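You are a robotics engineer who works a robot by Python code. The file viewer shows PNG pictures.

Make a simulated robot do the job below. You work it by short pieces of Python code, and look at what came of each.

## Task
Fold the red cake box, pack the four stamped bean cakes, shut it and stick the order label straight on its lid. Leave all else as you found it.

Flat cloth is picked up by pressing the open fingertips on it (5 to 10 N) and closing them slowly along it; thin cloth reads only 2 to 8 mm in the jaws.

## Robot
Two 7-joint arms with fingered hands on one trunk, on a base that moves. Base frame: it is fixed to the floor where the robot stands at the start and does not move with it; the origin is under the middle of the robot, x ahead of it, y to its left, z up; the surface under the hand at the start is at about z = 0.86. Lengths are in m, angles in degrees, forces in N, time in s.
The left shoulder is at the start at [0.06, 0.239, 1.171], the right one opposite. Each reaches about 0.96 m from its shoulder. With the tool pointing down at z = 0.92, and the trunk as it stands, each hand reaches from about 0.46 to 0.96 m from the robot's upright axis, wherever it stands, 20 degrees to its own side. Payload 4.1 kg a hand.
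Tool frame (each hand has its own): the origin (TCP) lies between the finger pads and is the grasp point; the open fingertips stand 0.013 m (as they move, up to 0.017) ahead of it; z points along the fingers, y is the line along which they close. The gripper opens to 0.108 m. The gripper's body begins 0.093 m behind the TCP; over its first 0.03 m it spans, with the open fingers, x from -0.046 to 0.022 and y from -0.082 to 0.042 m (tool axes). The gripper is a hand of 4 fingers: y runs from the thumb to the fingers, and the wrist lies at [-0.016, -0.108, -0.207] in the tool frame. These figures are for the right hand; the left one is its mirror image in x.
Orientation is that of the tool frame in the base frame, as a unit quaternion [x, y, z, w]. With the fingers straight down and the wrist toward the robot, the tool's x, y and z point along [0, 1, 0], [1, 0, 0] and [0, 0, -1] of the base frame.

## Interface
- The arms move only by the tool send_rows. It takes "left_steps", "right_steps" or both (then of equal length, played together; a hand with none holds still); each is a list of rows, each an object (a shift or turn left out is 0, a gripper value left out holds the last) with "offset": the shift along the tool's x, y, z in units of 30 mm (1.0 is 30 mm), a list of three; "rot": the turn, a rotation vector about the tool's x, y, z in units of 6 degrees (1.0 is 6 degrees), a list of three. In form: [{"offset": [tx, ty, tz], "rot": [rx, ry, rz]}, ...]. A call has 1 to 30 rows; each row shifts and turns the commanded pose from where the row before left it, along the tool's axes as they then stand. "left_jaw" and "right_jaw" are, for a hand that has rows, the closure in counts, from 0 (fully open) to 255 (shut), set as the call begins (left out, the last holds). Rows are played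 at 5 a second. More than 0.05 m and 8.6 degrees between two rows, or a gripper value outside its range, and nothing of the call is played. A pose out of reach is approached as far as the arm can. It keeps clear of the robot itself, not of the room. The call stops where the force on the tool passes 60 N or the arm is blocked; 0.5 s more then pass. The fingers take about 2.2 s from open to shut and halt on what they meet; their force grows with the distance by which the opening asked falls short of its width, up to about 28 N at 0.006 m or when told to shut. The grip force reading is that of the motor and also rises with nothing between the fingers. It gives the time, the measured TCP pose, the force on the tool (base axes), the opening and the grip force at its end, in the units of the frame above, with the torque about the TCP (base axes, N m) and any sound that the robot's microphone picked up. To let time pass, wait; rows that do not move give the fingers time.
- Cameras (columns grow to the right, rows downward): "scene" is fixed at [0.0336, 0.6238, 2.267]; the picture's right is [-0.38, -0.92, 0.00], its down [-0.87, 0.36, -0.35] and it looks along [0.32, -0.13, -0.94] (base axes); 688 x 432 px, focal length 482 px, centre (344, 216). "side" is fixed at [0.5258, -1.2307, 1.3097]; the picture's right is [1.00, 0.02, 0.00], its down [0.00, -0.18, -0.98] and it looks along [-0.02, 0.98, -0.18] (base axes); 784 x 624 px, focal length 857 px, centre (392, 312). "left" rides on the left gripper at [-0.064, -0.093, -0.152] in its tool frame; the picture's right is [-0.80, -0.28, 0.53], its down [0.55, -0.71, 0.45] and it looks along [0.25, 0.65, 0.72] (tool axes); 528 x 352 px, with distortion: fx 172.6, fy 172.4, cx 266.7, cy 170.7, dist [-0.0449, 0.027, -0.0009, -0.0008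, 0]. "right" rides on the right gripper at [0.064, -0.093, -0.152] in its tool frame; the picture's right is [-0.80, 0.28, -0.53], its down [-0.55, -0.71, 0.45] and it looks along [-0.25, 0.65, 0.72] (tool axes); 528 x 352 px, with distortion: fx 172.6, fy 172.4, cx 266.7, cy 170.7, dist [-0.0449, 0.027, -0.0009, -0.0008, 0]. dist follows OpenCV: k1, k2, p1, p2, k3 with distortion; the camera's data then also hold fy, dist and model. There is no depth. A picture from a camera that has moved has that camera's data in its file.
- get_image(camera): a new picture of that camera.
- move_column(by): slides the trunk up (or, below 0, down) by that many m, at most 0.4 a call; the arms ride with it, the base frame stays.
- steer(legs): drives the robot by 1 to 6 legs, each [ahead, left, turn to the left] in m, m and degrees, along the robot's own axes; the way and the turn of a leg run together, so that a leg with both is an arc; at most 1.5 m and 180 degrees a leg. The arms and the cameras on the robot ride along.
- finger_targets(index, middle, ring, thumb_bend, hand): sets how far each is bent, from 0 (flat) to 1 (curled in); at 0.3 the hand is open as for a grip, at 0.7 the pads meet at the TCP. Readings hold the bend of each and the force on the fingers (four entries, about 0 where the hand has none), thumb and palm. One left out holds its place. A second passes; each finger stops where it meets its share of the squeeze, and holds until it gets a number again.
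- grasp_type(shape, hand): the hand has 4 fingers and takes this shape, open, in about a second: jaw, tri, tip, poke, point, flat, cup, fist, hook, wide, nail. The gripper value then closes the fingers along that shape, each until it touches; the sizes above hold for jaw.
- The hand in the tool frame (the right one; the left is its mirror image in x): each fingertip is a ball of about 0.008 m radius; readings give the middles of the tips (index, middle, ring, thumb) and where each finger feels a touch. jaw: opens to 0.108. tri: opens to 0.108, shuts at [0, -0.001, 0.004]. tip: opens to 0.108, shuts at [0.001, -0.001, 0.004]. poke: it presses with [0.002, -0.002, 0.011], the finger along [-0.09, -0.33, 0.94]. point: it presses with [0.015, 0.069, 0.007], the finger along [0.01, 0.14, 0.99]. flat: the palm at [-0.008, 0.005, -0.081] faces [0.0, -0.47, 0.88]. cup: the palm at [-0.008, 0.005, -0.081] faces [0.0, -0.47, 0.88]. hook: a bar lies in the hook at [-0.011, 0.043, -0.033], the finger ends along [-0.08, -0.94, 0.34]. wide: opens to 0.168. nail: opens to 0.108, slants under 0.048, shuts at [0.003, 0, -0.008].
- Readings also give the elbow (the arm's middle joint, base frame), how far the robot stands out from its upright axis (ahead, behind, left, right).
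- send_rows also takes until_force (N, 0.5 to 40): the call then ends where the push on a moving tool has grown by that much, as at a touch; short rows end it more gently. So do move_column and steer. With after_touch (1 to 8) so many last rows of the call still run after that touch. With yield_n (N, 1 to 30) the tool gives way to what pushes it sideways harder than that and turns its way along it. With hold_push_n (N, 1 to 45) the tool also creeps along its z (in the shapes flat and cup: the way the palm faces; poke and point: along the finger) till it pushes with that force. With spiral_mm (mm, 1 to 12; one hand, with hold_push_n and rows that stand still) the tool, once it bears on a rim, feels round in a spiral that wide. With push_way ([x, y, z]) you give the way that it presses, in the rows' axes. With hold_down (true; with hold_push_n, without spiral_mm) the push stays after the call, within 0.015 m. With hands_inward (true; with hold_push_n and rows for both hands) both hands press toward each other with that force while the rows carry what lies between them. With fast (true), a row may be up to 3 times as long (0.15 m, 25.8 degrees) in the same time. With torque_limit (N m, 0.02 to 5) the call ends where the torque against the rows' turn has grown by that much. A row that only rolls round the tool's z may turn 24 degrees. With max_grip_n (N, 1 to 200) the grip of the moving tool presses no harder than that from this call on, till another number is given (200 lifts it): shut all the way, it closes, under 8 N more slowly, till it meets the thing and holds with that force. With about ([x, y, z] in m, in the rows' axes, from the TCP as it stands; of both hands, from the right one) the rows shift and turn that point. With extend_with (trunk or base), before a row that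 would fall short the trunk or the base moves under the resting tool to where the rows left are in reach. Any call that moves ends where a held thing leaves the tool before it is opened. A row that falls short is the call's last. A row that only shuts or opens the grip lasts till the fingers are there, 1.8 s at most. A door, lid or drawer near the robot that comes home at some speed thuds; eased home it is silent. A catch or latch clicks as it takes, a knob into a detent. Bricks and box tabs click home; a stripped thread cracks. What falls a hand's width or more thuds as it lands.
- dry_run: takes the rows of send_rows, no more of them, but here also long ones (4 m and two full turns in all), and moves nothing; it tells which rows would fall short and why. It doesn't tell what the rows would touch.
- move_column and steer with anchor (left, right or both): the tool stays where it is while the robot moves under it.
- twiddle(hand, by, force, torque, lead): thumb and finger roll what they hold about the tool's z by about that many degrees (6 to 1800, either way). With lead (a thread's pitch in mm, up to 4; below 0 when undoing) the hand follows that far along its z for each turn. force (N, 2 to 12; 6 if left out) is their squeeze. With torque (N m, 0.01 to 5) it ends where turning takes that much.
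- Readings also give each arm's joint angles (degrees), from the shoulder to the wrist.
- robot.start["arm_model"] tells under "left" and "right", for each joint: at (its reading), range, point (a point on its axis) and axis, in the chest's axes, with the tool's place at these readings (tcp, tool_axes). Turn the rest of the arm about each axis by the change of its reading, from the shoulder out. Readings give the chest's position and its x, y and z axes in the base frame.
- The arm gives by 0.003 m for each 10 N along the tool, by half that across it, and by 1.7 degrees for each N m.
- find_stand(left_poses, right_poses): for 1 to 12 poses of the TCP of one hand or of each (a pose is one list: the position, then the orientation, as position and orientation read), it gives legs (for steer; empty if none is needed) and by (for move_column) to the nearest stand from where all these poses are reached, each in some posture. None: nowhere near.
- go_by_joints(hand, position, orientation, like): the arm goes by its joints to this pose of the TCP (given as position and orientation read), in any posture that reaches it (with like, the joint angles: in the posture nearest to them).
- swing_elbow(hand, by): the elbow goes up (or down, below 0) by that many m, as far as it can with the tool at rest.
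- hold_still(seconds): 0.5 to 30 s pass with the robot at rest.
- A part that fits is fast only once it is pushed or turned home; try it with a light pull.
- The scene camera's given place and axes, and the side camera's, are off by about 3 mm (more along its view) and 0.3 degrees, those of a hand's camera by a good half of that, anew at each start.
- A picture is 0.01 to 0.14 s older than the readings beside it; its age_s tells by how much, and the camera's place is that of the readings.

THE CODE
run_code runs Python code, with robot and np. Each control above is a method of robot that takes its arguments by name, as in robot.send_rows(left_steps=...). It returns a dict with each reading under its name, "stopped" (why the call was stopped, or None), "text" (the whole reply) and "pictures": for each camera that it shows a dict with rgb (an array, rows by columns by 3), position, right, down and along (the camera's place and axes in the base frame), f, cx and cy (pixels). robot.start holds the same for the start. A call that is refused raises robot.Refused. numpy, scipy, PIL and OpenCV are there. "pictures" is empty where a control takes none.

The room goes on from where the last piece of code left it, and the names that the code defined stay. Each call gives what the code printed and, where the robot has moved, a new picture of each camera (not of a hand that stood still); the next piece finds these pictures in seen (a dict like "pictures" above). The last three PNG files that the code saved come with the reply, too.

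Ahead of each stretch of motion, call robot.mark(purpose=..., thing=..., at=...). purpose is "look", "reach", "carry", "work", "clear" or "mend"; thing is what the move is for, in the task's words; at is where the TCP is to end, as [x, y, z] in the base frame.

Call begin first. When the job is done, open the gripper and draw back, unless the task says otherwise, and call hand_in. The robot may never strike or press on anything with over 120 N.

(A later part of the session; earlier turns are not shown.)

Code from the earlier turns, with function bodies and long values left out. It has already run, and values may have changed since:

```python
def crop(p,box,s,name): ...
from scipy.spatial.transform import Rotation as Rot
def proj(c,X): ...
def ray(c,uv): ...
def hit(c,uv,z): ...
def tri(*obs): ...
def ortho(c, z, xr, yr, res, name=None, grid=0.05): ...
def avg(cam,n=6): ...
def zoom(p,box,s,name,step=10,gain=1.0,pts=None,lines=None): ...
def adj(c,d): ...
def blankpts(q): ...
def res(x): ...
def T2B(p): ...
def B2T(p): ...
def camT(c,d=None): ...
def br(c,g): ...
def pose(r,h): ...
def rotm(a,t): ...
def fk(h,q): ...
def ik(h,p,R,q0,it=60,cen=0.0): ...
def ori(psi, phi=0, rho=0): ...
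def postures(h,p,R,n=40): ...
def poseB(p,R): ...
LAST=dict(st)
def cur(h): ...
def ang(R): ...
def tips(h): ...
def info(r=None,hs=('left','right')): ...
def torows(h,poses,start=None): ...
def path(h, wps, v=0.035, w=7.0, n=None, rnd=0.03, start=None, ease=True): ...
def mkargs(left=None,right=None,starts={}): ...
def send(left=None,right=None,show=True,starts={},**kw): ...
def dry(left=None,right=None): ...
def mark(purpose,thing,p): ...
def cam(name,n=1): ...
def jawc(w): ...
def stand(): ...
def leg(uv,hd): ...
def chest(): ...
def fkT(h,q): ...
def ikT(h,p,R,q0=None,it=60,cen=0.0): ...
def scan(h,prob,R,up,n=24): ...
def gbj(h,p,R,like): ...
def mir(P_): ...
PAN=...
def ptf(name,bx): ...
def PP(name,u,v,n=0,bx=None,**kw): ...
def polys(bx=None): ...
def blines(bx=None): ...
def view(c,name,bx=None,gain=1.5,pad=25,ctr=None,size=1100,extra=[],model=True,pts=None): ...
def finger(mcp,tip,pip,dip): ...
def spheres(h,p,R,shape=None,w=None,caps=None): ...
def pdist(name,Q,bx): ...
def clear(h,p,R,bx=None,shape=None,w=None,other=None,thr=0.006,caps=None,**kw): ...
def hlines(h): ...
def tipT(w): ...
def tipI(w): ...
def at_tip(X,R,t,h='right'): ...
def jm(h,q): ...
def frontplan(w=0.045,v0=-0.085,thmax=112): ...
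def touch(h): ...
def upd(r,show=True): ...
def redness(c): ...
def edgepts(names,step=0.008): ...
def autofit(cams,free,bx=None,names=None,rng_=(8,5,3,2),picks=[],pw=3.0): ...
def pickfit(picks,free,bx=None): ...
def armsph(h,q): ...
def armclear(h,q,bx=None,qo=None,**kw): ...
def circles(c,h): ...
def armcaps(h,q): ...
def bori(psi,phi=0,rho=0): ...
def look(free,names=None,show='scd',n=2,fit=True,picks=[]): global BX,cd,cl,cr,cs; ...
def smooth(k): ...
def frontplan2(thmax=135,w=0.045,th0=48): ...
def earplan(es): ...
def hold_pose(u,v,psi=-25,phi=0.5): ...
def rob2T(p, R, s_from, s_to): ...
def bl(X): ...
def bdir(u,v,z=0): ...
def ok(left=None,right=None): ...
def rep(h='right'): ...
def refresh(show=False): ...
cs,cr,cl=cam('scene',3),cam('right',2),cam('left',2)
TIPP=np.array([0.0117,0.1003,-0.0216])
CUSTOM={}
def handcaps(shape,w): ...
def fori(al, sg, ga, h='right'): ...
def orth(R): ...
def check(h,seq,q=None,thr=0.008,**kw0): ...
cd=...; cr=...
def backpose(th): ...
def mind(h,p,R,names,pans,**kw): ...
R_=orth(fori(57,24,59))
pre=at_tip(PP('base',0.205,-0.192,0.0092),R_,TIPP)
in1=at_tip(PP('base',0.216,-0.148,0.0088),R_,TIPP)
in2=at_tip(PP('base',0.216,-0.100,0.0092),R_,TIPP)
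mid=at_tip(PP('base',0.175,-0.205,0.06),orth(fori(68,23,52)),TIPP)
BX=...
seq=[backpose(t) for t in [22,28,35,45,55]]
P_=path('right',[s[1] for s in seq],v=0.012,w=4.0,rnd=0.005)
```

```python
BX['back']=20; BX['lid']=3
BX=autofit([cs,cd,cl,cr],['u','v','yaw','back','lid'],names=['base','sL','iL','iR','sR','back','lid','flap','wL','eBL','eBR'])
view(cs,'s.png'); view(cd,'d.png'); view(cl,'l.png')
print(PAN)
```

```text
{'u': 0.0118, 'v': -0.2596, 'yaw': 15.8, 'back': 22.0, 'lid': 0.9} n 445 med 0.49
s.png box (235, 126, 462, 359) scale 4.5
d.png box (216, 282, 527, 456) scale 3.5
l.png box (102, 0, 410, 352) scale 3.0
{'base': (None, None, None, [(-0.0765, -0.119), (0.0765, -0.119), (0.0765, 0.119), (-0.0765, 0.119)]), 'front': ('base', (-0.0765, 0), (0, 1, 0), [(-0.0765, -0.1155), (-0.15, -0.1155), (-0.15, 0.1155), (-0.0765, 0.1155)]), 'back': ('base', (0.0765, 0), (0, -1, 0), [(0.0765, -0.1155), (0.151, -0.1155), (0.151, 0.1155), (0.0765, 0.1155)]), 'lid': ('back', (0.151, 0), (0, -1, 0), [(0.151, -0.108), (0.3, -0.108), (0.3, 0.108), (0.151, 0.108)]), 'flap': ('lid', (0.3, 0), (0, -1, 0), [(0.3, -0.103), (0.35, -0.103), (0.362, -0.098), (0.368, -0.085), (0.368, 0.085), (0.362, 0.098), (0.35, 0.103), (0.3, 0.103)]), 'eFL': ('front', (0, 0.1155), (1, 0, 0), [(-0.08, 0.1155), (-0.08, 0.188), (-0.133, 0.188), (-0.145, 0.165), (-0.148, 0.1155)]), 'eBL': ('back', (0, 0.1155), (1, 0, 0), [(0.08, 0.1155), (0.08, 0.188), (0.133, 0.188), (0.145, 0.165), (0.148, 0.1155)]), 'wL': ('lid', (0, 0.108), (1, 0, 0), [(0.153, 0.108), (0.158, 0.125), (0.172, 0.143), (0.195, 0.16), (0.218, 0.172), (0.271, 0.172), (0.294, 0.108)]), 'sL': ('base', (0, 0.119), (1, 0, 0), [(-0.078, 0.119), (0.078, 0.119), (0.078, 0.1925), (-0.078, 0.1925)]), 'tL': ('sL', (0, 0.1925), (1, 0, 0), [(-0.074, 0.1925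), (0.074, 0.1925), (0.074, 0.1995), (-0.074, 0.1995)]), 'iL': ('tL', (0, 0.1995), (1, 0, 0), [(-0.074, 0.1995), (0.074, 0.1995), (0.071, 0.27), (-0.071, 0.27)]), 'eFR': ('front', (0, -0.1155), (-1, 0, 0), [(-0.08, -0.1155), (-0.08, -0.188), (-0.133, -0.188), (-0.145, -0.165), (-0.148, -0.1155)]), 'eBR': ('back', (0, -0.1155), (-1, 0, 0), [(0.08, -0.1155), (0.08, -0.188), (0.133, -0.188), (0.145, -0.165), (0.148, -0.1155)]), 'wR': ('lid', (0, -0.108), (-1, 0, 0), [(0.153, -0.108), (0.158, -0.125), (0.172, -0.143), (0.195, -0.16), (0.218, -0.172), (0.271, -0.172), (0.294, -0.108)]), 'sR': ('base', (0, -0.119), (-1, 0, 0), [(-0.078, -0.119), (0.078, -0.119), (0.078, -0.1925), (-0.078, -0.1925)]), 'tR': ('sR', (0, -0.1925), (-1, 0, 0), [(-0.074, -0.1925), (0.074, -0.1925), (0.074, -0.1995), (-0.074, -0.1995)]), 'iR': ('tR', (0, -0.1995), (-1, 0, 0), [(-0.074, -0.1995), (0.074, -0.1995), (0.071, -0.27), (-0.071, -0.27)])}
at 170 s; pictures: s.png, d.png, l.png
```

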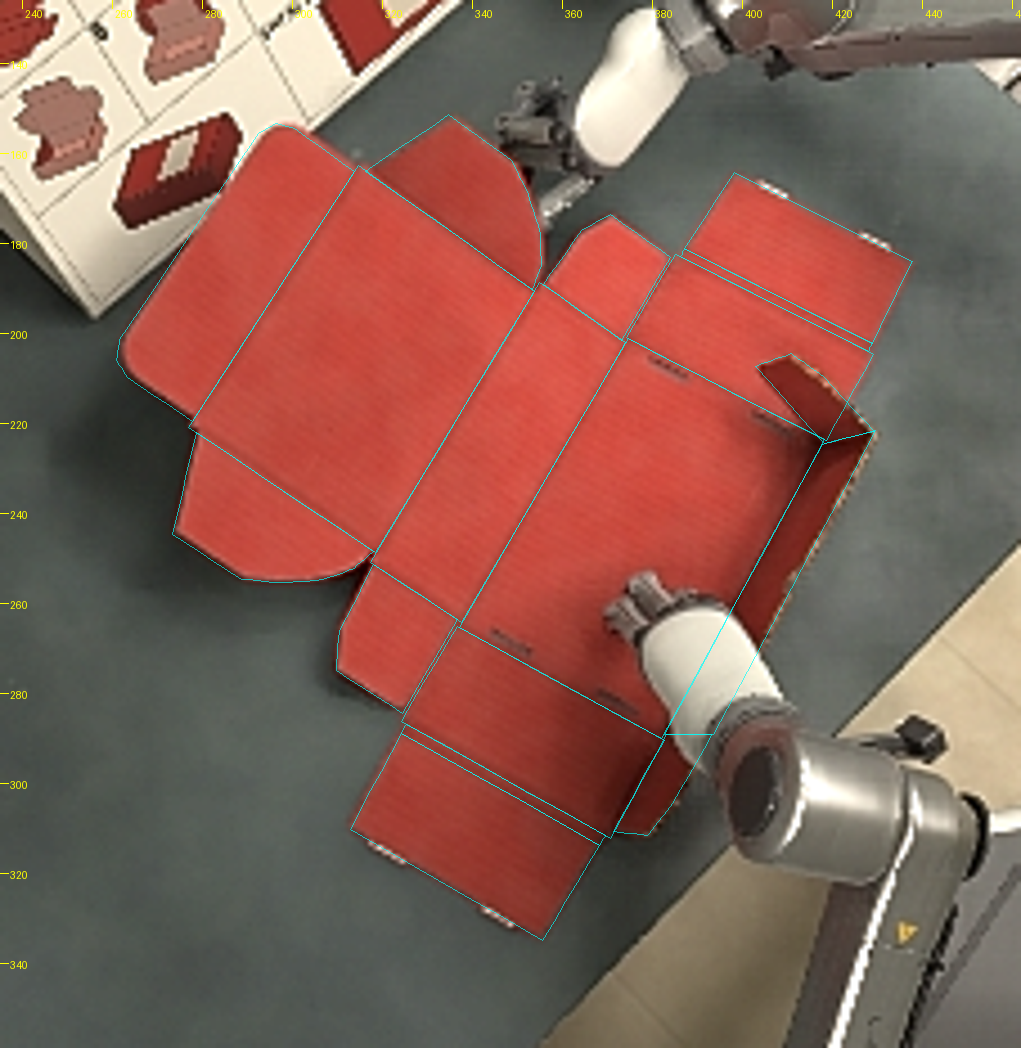

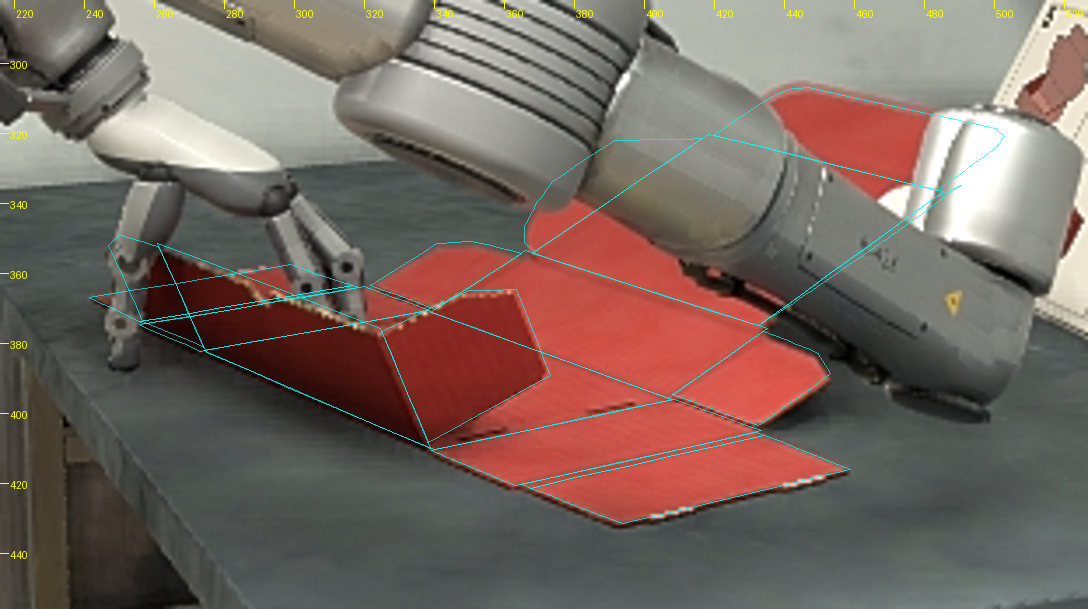

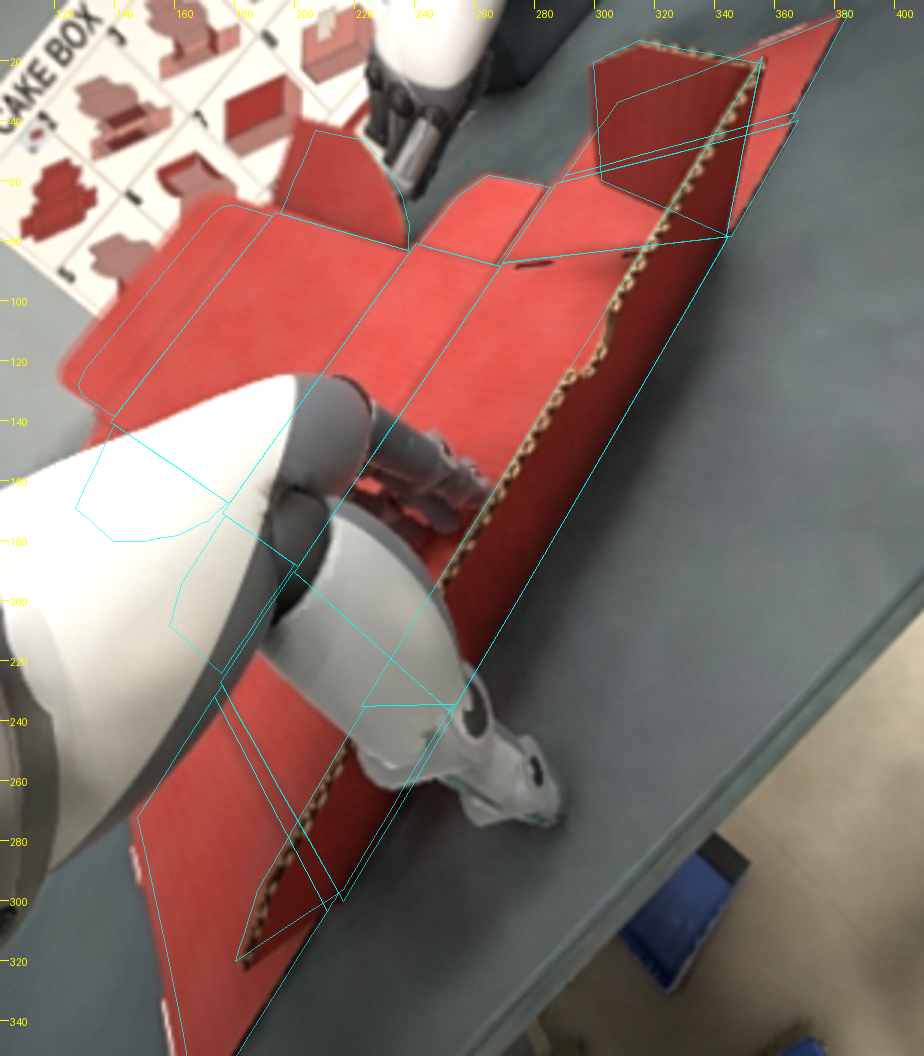

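```python
def backpose(th):
    al=np.interp(th,[7,12,22,35,55,75,100,138],[55,59,62.5,70,80,87,91,89]); sg=np.interp(th,[7,35,65,100,138],[21,19,21,27,32]); ga=np.interp(th,[7,35,65,100,138],[66,58,42,28,20])
    fu=np.interp(th,[7,12,22,35,55,90],[0.241,0.228,0.204,0.186,0.168,0.158]); n=np.interp(th,[7,22,35,75,100],[-0.014,-0.0115,-0.013,-0.012,-0.0098])
    kw=dict(back=th,lid=min(2,128-th),wR=30)
    return (th,at_tip(PP('back',fu,-0.096,n,**kw),orth(fori(al,sg,ga)),TIPP),kw)
seq=[backpose(t) for t in [22,28,35,45,55]]
print(seq[0][1][0]-cur('right')[0], np.degrees(Rot.from_matrix(seq[0][1][1].T@cur('right')[1]).magnitude()))
check('right',seq,caps=CUSTOM['caps'],thr=0.003)
P_=path('right',[s[1] for s in seq[1:]],v=0.012,w=4.0,rnd=0.005)
print(len(P_))
if ok(right=P_):
    mark('work','back wall of the cake box',P_[-1][0])
    r=send(right=P_,until_force=6)
    rep('right')
    X=bl(tips('right')[0]); BX['back']=np.degrees(np.arctan2(X[2],X[0]-0.0765))+6; BX['wR']=30
    look(['u','v','yaw','back','lid'],names=['base','sL','iL','iR','sR','back','lid','flap','wL','eBL','eBR'])
    view(cs,'s.png'); view(cd,'d.png')
```

```text
[0.0097 0.0162 0.0021] 0.8423501393293993
22 i2-lid -4, i3-lid -3, i1-wR -6, i2-wR -5, i3-wR -3, m1-wR -4, r1-wR -5, | other i3-m1 250 || j4:43  [ 58  37 -79  45  -8  36   9] arm: table 46 box 68(iR) other 348 wall 853
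28 i2-lid -4, i3-lid -3, i1-wR -5, i2-wR -4, i3-wR -3, m1-wR -1, r1-wR -3, | other i3-m1 240 || j4:42  [ 58  37 -80  44  -7  41  10] arm: table 51 box 78(iR) other 350 wall 859
35 i2-lid -3, i3-lid -2, i1-wR -2, i2-wR -3, i3-wR -2, m1-wR 3, r1-wR 1, | other i3-m1 229 || j4:40  [ 59  37 -82  42  -7  46  11] arm: table 56 box 87(iR) other 349 wall 864
45 i2-lid -2, i3-lid -1, i1-wR -1, i2-wR -2, i3-wR -1, palm-wR 1, | other i3-m1 215 || j4:39  [ 61  37 -85  41  -7  52  16] arm: table 67 box 102(iR) other 350 wall 866
55 i2-lid -2, i3-lid -1, i1-wR 2, i2-wR -2, i3-wR -1, | other i3-m1 203 || j4:36  [ 63  37 -89  38  -7  58  20] arm: table 75 box 112(iR) other 348 wall 867
7
t 174.8 stopped: None
  > right joints allow a turn about the tool's z of: [150.0, -210.0]
l p [-0.0897 -0.2081  0.8712] ang [-18.4   2.6   0.6] F [-1.   4.2 19.9] w 0.1009 ff [0.1, 17.2, 0.1, 0.0, 3.0, 0.0] q [ 19  32 -52 131   9 -82  41] elb [-0.41  0.08  0.95]
r p [ 0.2483 -0.378   0.905 ] ang [115.9  15.6 -43.6] F [ 6.1 -1.6 -0.2] w 0.0427 ff [5.4, 0.0, 0.0, 0.0, 0.1, 0.1] q [ 63  37 -88  39  -7  58  20] elb [-0.09 -0.67  1.14]
r tips [[0.1474, -0.1036, 0.0618], [0.1608, -0.1595, 0.0616]] touch [[0.1362, -0.1103, 0.0747], None, None, None]
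{'u': 0.0154, 'v': -0.2561, 'yaw': 20.9, 'back': 61.0, 'lid': -10.8} n 401 med 0.53
s.png box (254, 128, 455, 361) scale 4.5
d.png box (209, 230, 492, 453) scale 4.0
at 177 s; pictures: scene, right, side, s.png, d.png
```

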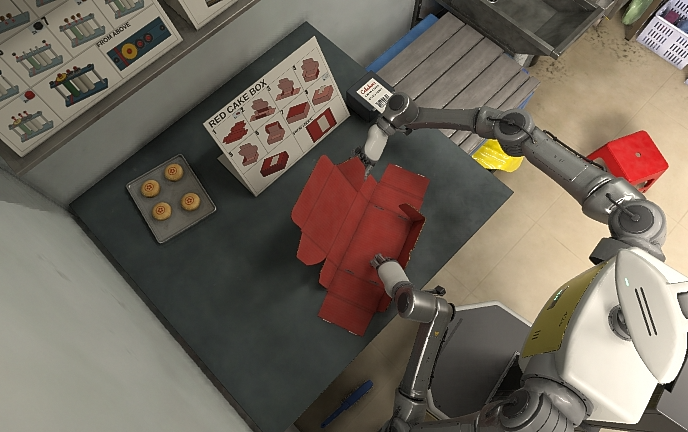

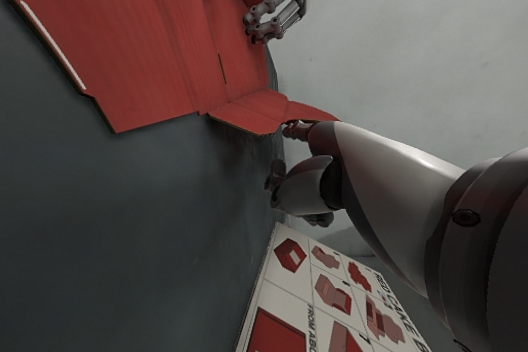

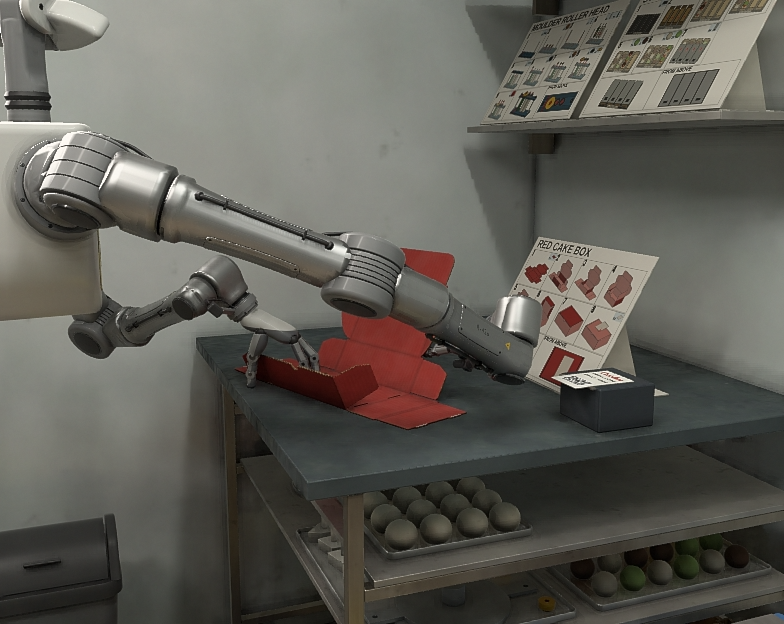

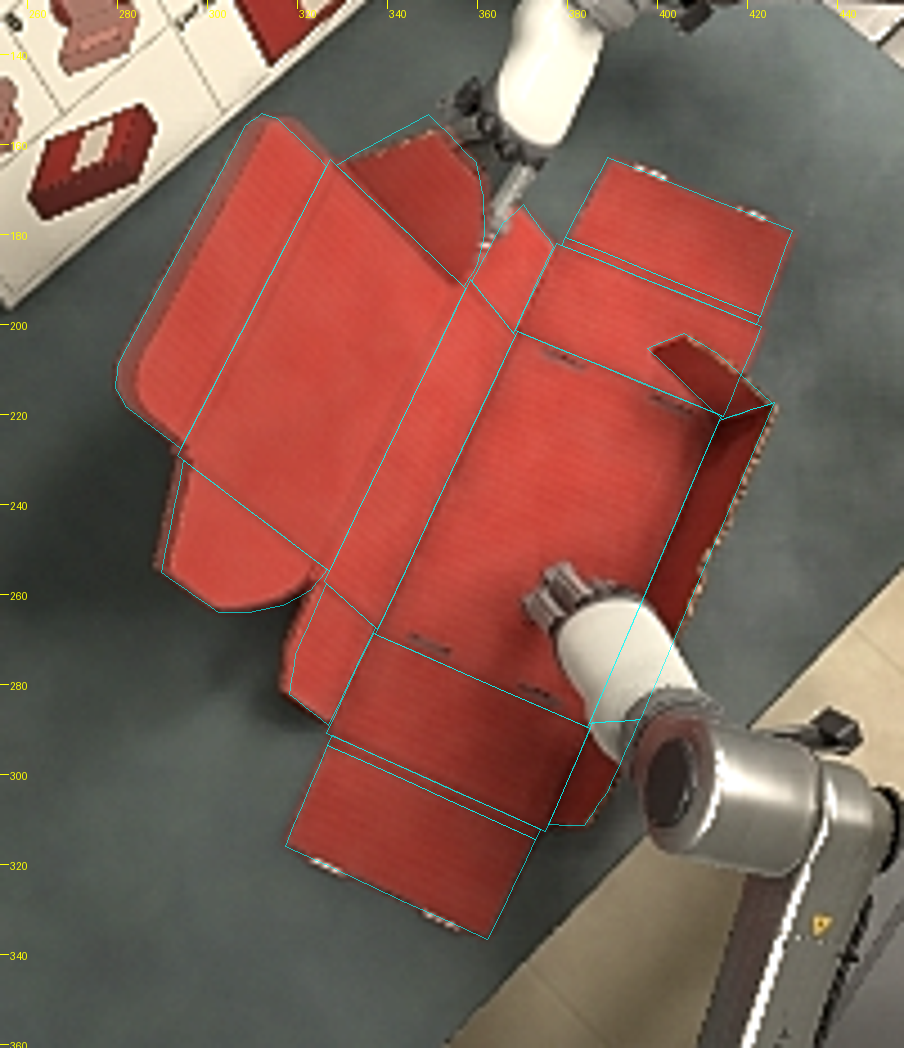

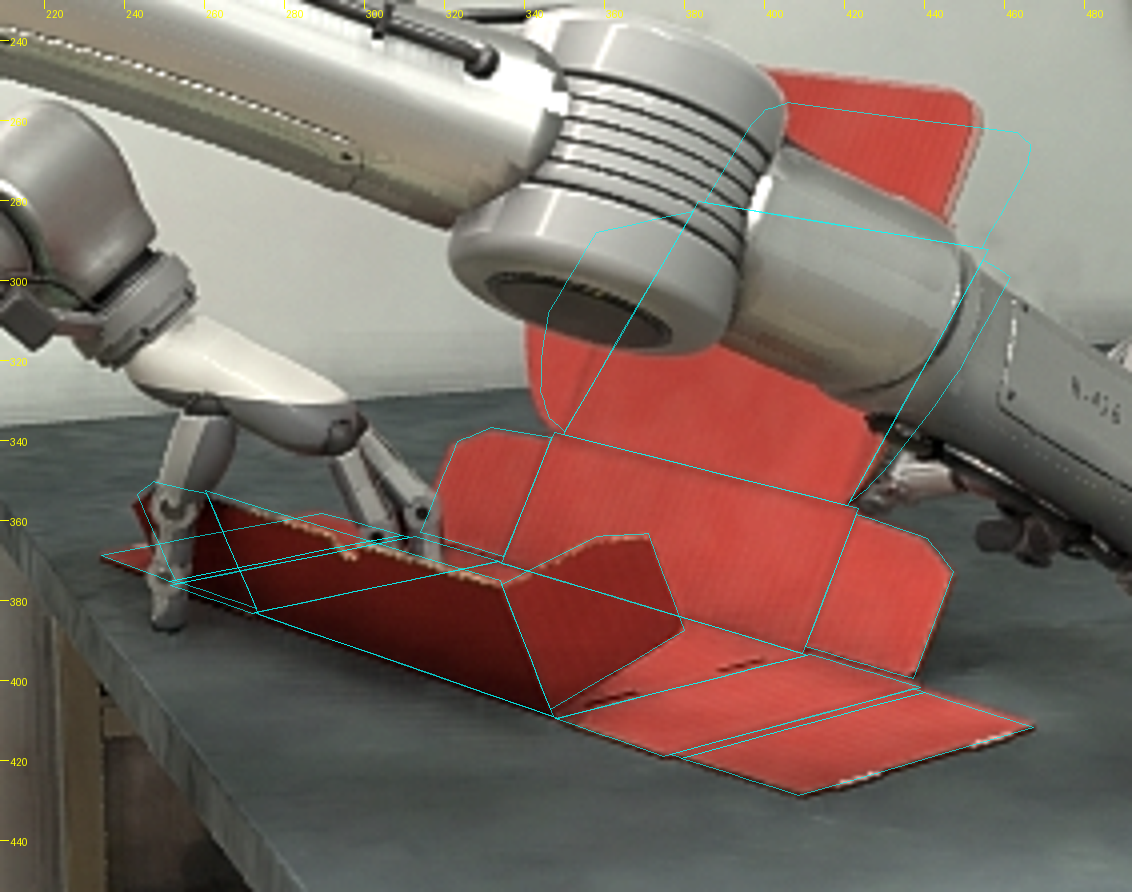

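```python
BX['back']=59; BX['lid']=-2; BX['wR']=45
BX=autofit([cs,cd,cl,cr],['u','v','yaw','back','lid','wR'],names=['base','sL','iL','iR','sR','back','lid','flap','wL','eBL','eBR','wR'],rng_=(5,3,2))
view(cs,'s.png'); view(cl,'l.png'); view(cr,'r.png')
upd(robot.hold_still(seconds=0.5)); rep('right')
print({k:v for k,v in LAST.items() if k.startswith('right') and k not in('right_fingertips',)})
def inpanel(k,X,**kw):
    b=dict(BX); b.update(kw); R,t=ptf(k,b); return (np.array(X)-t)@R
print(inpanel('lid',tips('right')[0]).round(4), inpanel('lid',touch('right')[0]).round(4), inpanel('wR',touch('right')[0]).round(4))
```

```text
{'u': 0.0154, 'v': -0.2559, 'yaw': 20.9, 'back': 60.8, 'lid': -0.9, 'wR': 22.4} n 428 med 0.56
s.png box (263, 128, 454, 361) scale 4.5
l.png box (0, 0, 388, 352) scale 3.0
r.png box (0, 0, 439, 204) scale 2.5
t 179.3 stopped: None
l p [-0.0919 -0.2089  0.8728] ang [-18.9   2.7   0.5] F [-3.1  1.8 20.2] w 0.1012 ff [0.1, 17.5, 0.0, 0.1, 3.0, 0.0] q [ 19  32 -52 131  10 -82  41] elb [-0.41  0.08  0.95]
r p [ 0.249  -0.3791  0.9045] ang [116.   15.7 -43.5] F [ 2.4 -0.4 -2.4] w 0.0515 ff [2.5, 0.0, 0.0, 0.0, 0.0, 0.0] q [ 63  37 -88  38  -7  59  20] elb [-0.08 -0.67  1.14]
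r tips [[0.1295, -0.112, 0.0725], [0.1413, -0.1769, 0.0612]] touch [[0.1167, -0.1245, 0.0846], None, None, None]
{'right_position': [0.6591, 0.3531, 0.9045], 'right_orientation': [-0.422, 0.819, 0.266, 0.283], 'right_wrist_force': [2.4, 0.6, -2.4], 'right_wrist_torque': [-0.04, -0.08, -0.05], 'right_width': 0.0515, 'right_gripper_force': 1.5, 'right_shape': 'fingers', 'right_bend': [0.05, 0.95, 0.95, 0.98], 'right_finger forces': [2.5, 0.0, 0.0, 0.0, 0.0, 0.0], 'right_joint angles': [62.7, 36.9, -87.7, 38.4, -7.1, 58.8, 20.0], 'right_elbow': [0.4615, -0.04, 1.1441], "right joints allow a turn about the tool's z of": [150.0, -210.0], 'right_mean force': [2.78, 0.66, -1.99], 'right hand out of reach, approached as far as the arm can': 'row 3 (row 3: joint 3 at its end (1 is at the shoulder); short by 0.004 m and 1.0 degrees)', 'right_touch': [[0.0081, 0.0935, -0.0413], None, None, None]}
[ 0.1658 -0.112  -0.0108] [ 0.1699 -0.1245  0.0064] [ 0.1699 -0.1257 -0.0004]
at 179 s; pictures: scene, right, side, s.png, l.png, r.png
```

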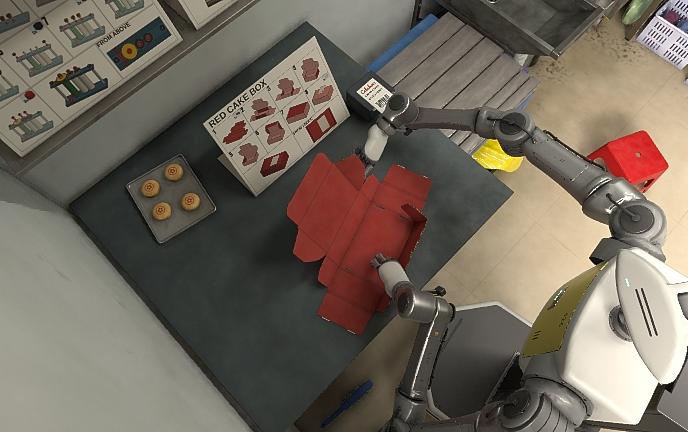

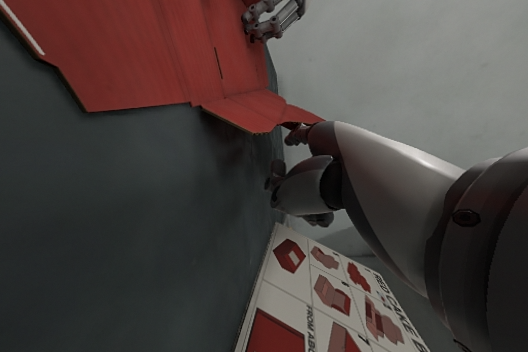

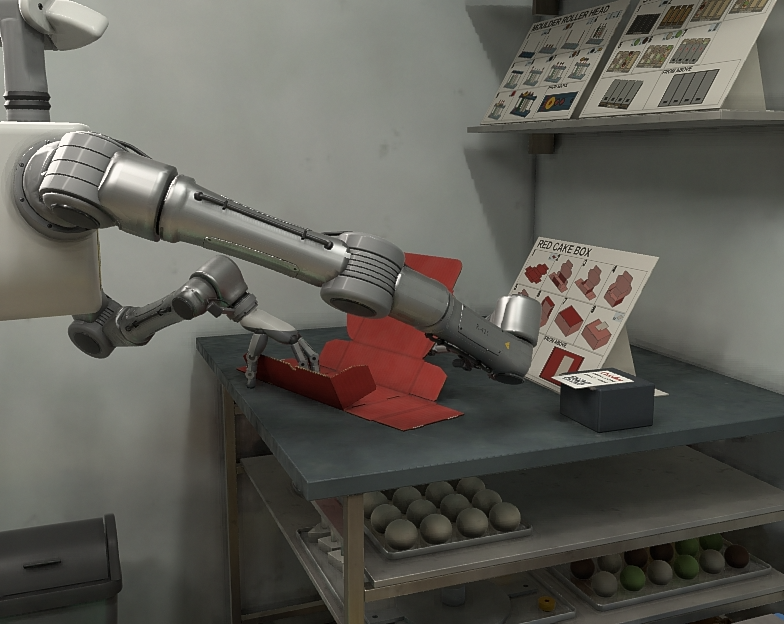

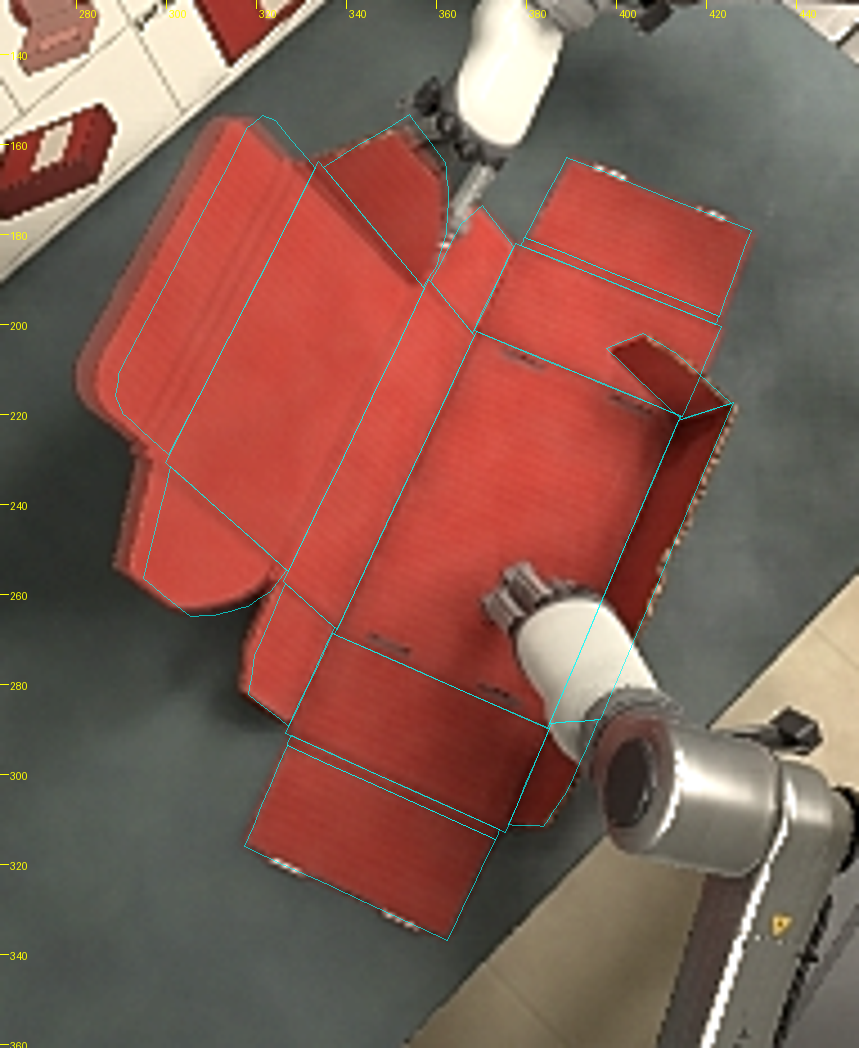

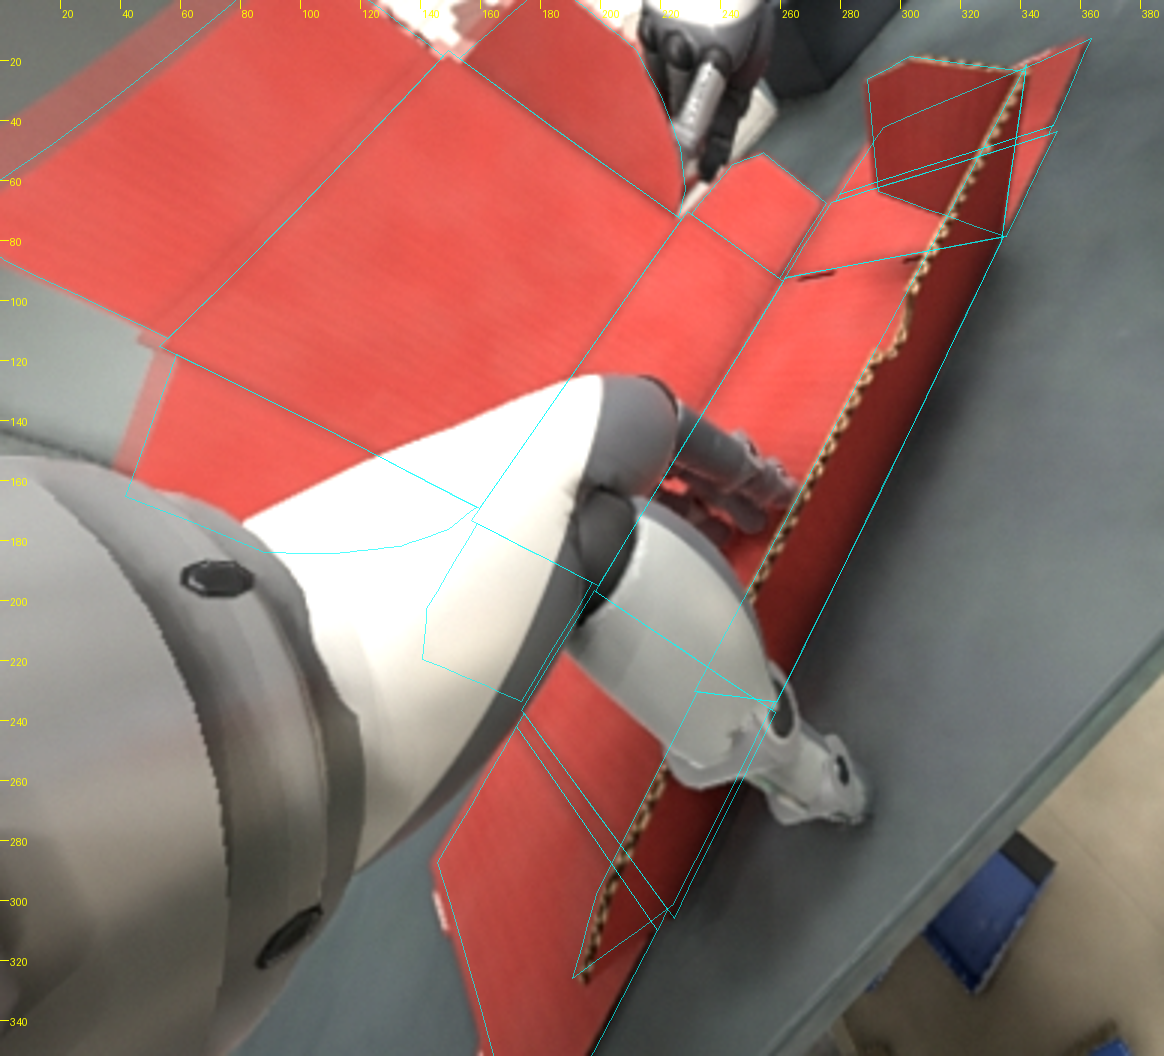

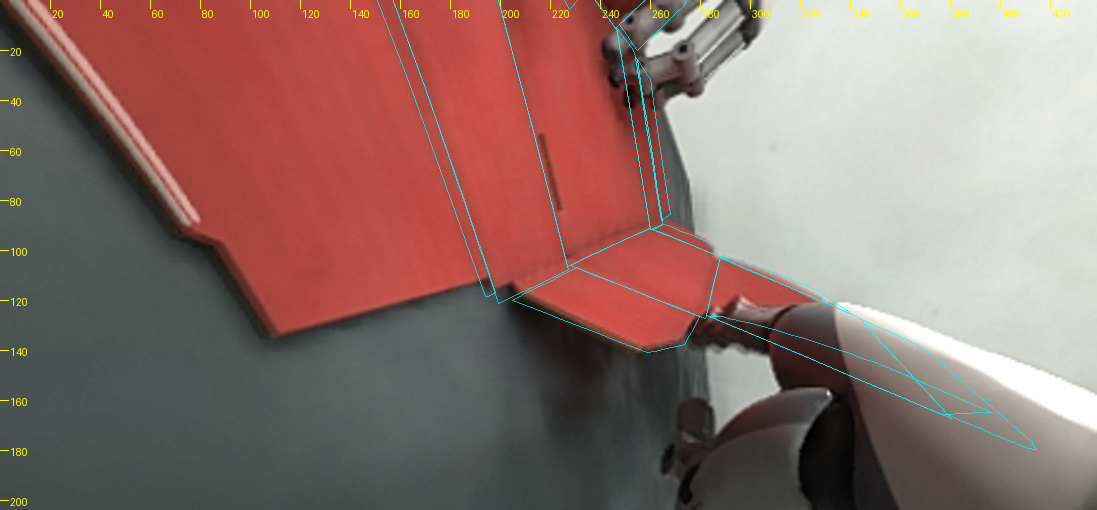

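```python
BX['back']=56; BX['lid']=-5; BX['wR']=45
look(['u','v','yaw','back','lid'],names=['base','sL','iL','iR','sR','back','lid','flap','wL','eBL','eBR'])
view(cs,'s.png'); view(cl,'l.png'); view(cd,'d.png')
print(inpanel('lid',tips('right')[0]).round(4), inpanel('lid',touch('right')[0]).round(4), inpanel('wR',touch('right')[0]).round(4))
```

```text
{'u': 0.0137, 'v': -0.2586, 'yaw': 19.2, 'back': 63.4, 'lid': -6.1} n 435 med 0.46
s.png box (263, 126, 458, 361) scale 4.5
l.png box (0, 0, 393, 352) scale 3.0
d.png box (211, 223, 489, 455) scale 4.0
[ 0.1697 -0.106  -0.0184] [ 0.1732 -0.1189 -0.0014] [ 0.1732 -0.1147 -0.0087]
at 183 s; pictures: s.png, l.png, d.png
```

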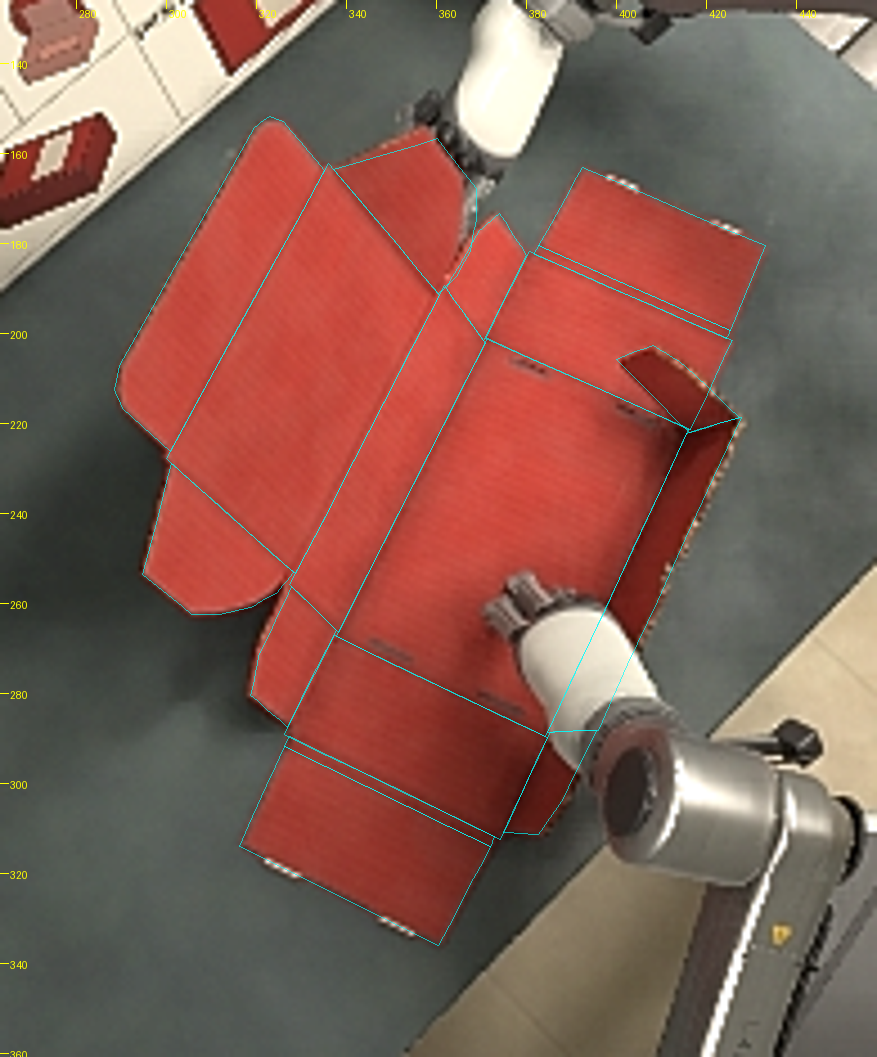

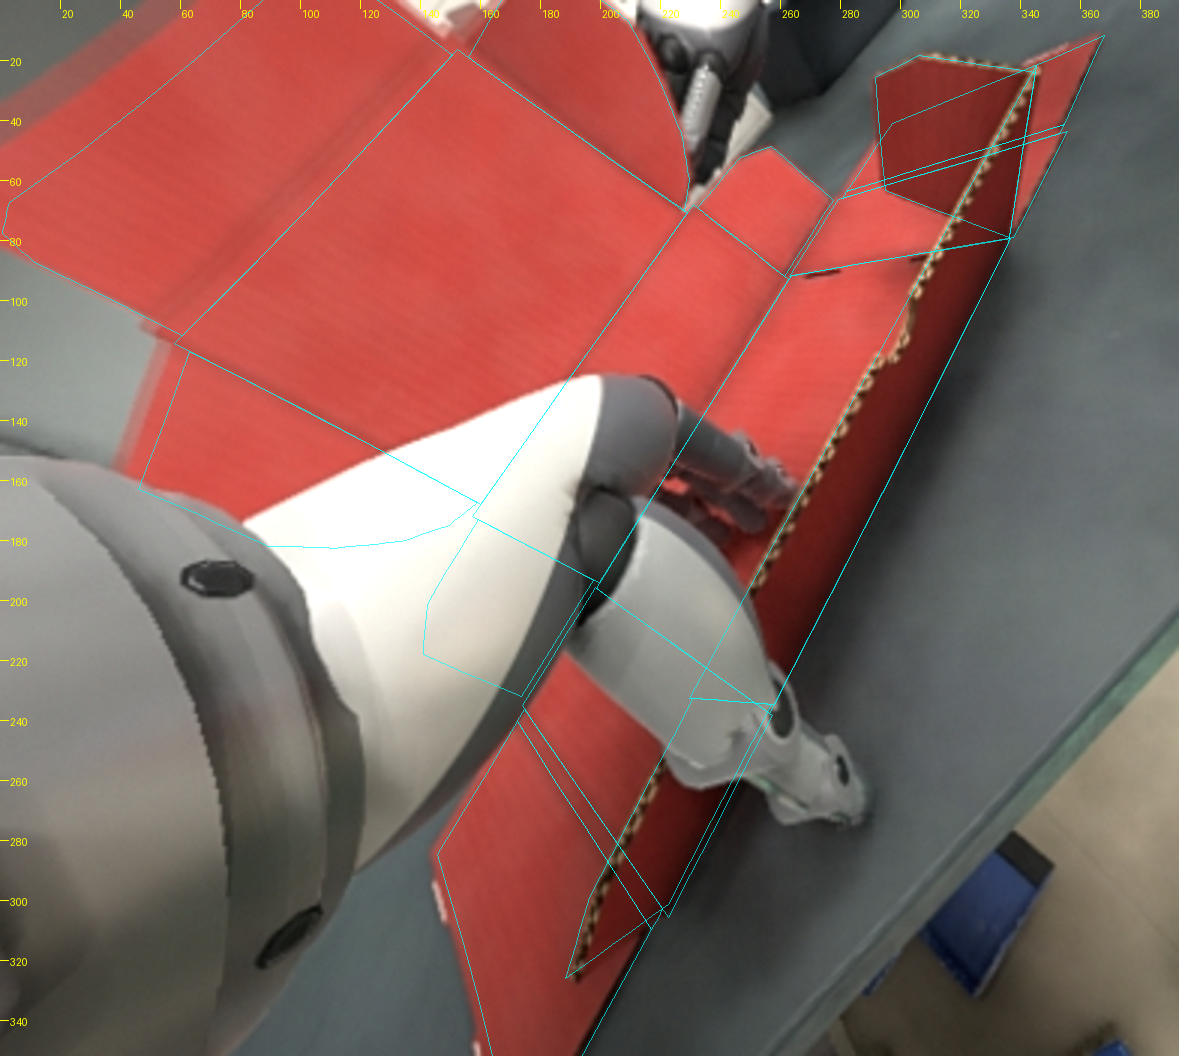

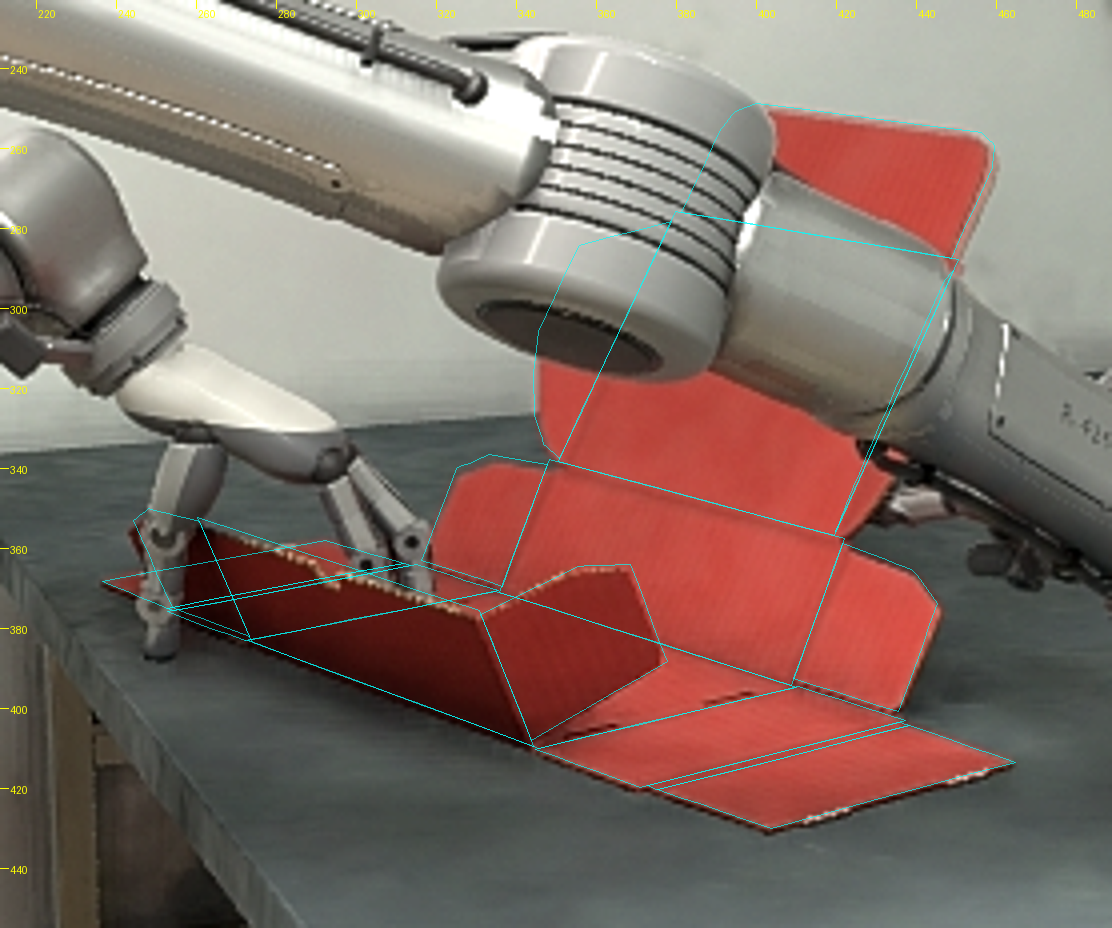

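```python
BX['yaw']=18.8; BX['u']=0.0133; BX['v']=-0.259
def backpose(th):
    al=np.interp(th,[55,75,100,138],[77,83,88,88]); sg=np.interp(th,[7,35,65,100,138],[21,19,21,27,32]); ga=np.interp(th,[7,35,65,100,138],[66,58,42,28,20])
    fu=np.interp(th,[55,90],[0.168,0.160]); n=np.interp(th,[35,75,100],[-0.013,-0.012,-0.0098]); v=np.interp(th,[57,95],[-0.106,-0.095])
    kw=dict(back=th,lid=min(0,128-th),wR=35)
    return (th,at_tip(PP('back',fu,v,n,**kw),orth(fori(al,sg,ga)),TIPP),kw)
seq=[backpose(t) for t in [57,66,75,85,95,105]]
print(seq[0][1][0]-cur('right')[0], np.degrees(Rot.from_matrix(seq[0][1][1].T@cur('right')[1]).magnitude()))
check('right',seq,caps=CUSTOM['caps'],thr=0.003)
P_=path('right',[s[1] for s in seq[1:]],v=0.008,w=3.0,rnd=0.005)
print(len(P_))
if ok(right=P_):
    mark('work','back wall of the cake box',P_[-1][0])
    r=send(right=P_,until_force=7)
    rep('right')
    X=bl(tips('right')[0]); BX['back']=np.degrees(np.arctan2(X[2],X[0]-0.0765))+6; BX['wR']=30; BX['lid']=3
    look(['u','v','yaw','back','lid'],names=['base','sL','iL','iR','sR','back','lid','flap','wL','eBL','eBR'])
    view(cs,'s.png'); view(cd,'d.png')
```

```text
[0.0045 0.     0.0001] 1.0369335853101718
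57 i3-lid 2, i2-wR 3, i3-wR 2, | other i3-m1 208 || j4:31  [ 64  34 -89  33  -6  62  21] arm: table 77 box 118(iR) other 340 wall 867
66 i2-lid 3, i3-lid 1, i2-wR 2, i3-wR 1, | other i3-m1 198 || j4:32  [ 65  35 -91  34  -7  63  25] arm: table 86 box 125(iR) other 344 wall 865
75 i2-lid 2, i3-lid 1, i2-wR 1, i3-wR 1, | other i3-m1 187 || j4:35  [ 66  37 -93  37  -9  64  29] arm: table 97 box 133(iR) other 350 wall 860
85 i2-lid 0, i3-lid 1, i2-wR 0, i3-wR 1, | other i3-m1 175 || j4:40  [ 67  39 -94  42 -11  63  34] arm: table 106 box 139(iR) other 355 wall 856
95 i2-lid -0, i3-lid 1, i2-wR -0, i3-wR 1, | other i3-m1 164 || j4:45  [ 68  41 -96  47 -12  62  38] arm: table 114 box 144(iR) other 354 wall 852
105 i2-lid 1, i3-lid 1, i2-wR 1, i3-wR 2, | other i3-m1 155 || j4:50  [ 69  44 -97  52 -14  60  42] arm: table 119 box 148(iR) other 354 wall 852
12
t 188.7 stopped: None
  > right joints allow a turn about the tool's z of: [240.0, -230.0]
l p [-0.0921 -0.2089  0.8723] ang [-18.6   2.3   0.3] F [-3.6  0.6 19.9] w 0.1006 ff [0.0, 17.2, 0.0, 0.1, 3.1, 0.0] q [ 19  32 -52 131  10 -82  41] elb [-0.41  0.08  0.95]
r p [ 0.1748 -0.3923  0.9103] ang [120.   12.9 -23.7] F [1.3 1.1 0.6] w 0.0467 ff [2.6, 0.0, 0.1, 0.1, 0.0, 0.1] q [ 69  45 -96  53 -15  59  42] elb [-0.08 -0.7   1.2 ]
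r tips [[0.0634, -0.0982, 0.0745], [0.0829, -0.1569, 0.0752]] touch [[0.057, -0.0956, 0.0727], None, None, None]
{'u': 0.0141, 'v': -0.2606, 'yaw': 18.7, 'back': 102.0, 'lid': 8.9} n 441 med 0.56
s.png box (291, 137, 458, 360) scale 5.0
d.png box (212, 219, 489, 455) scale 4.0
at 190 s; pictures: scene, right, side, s.png, d.png
```

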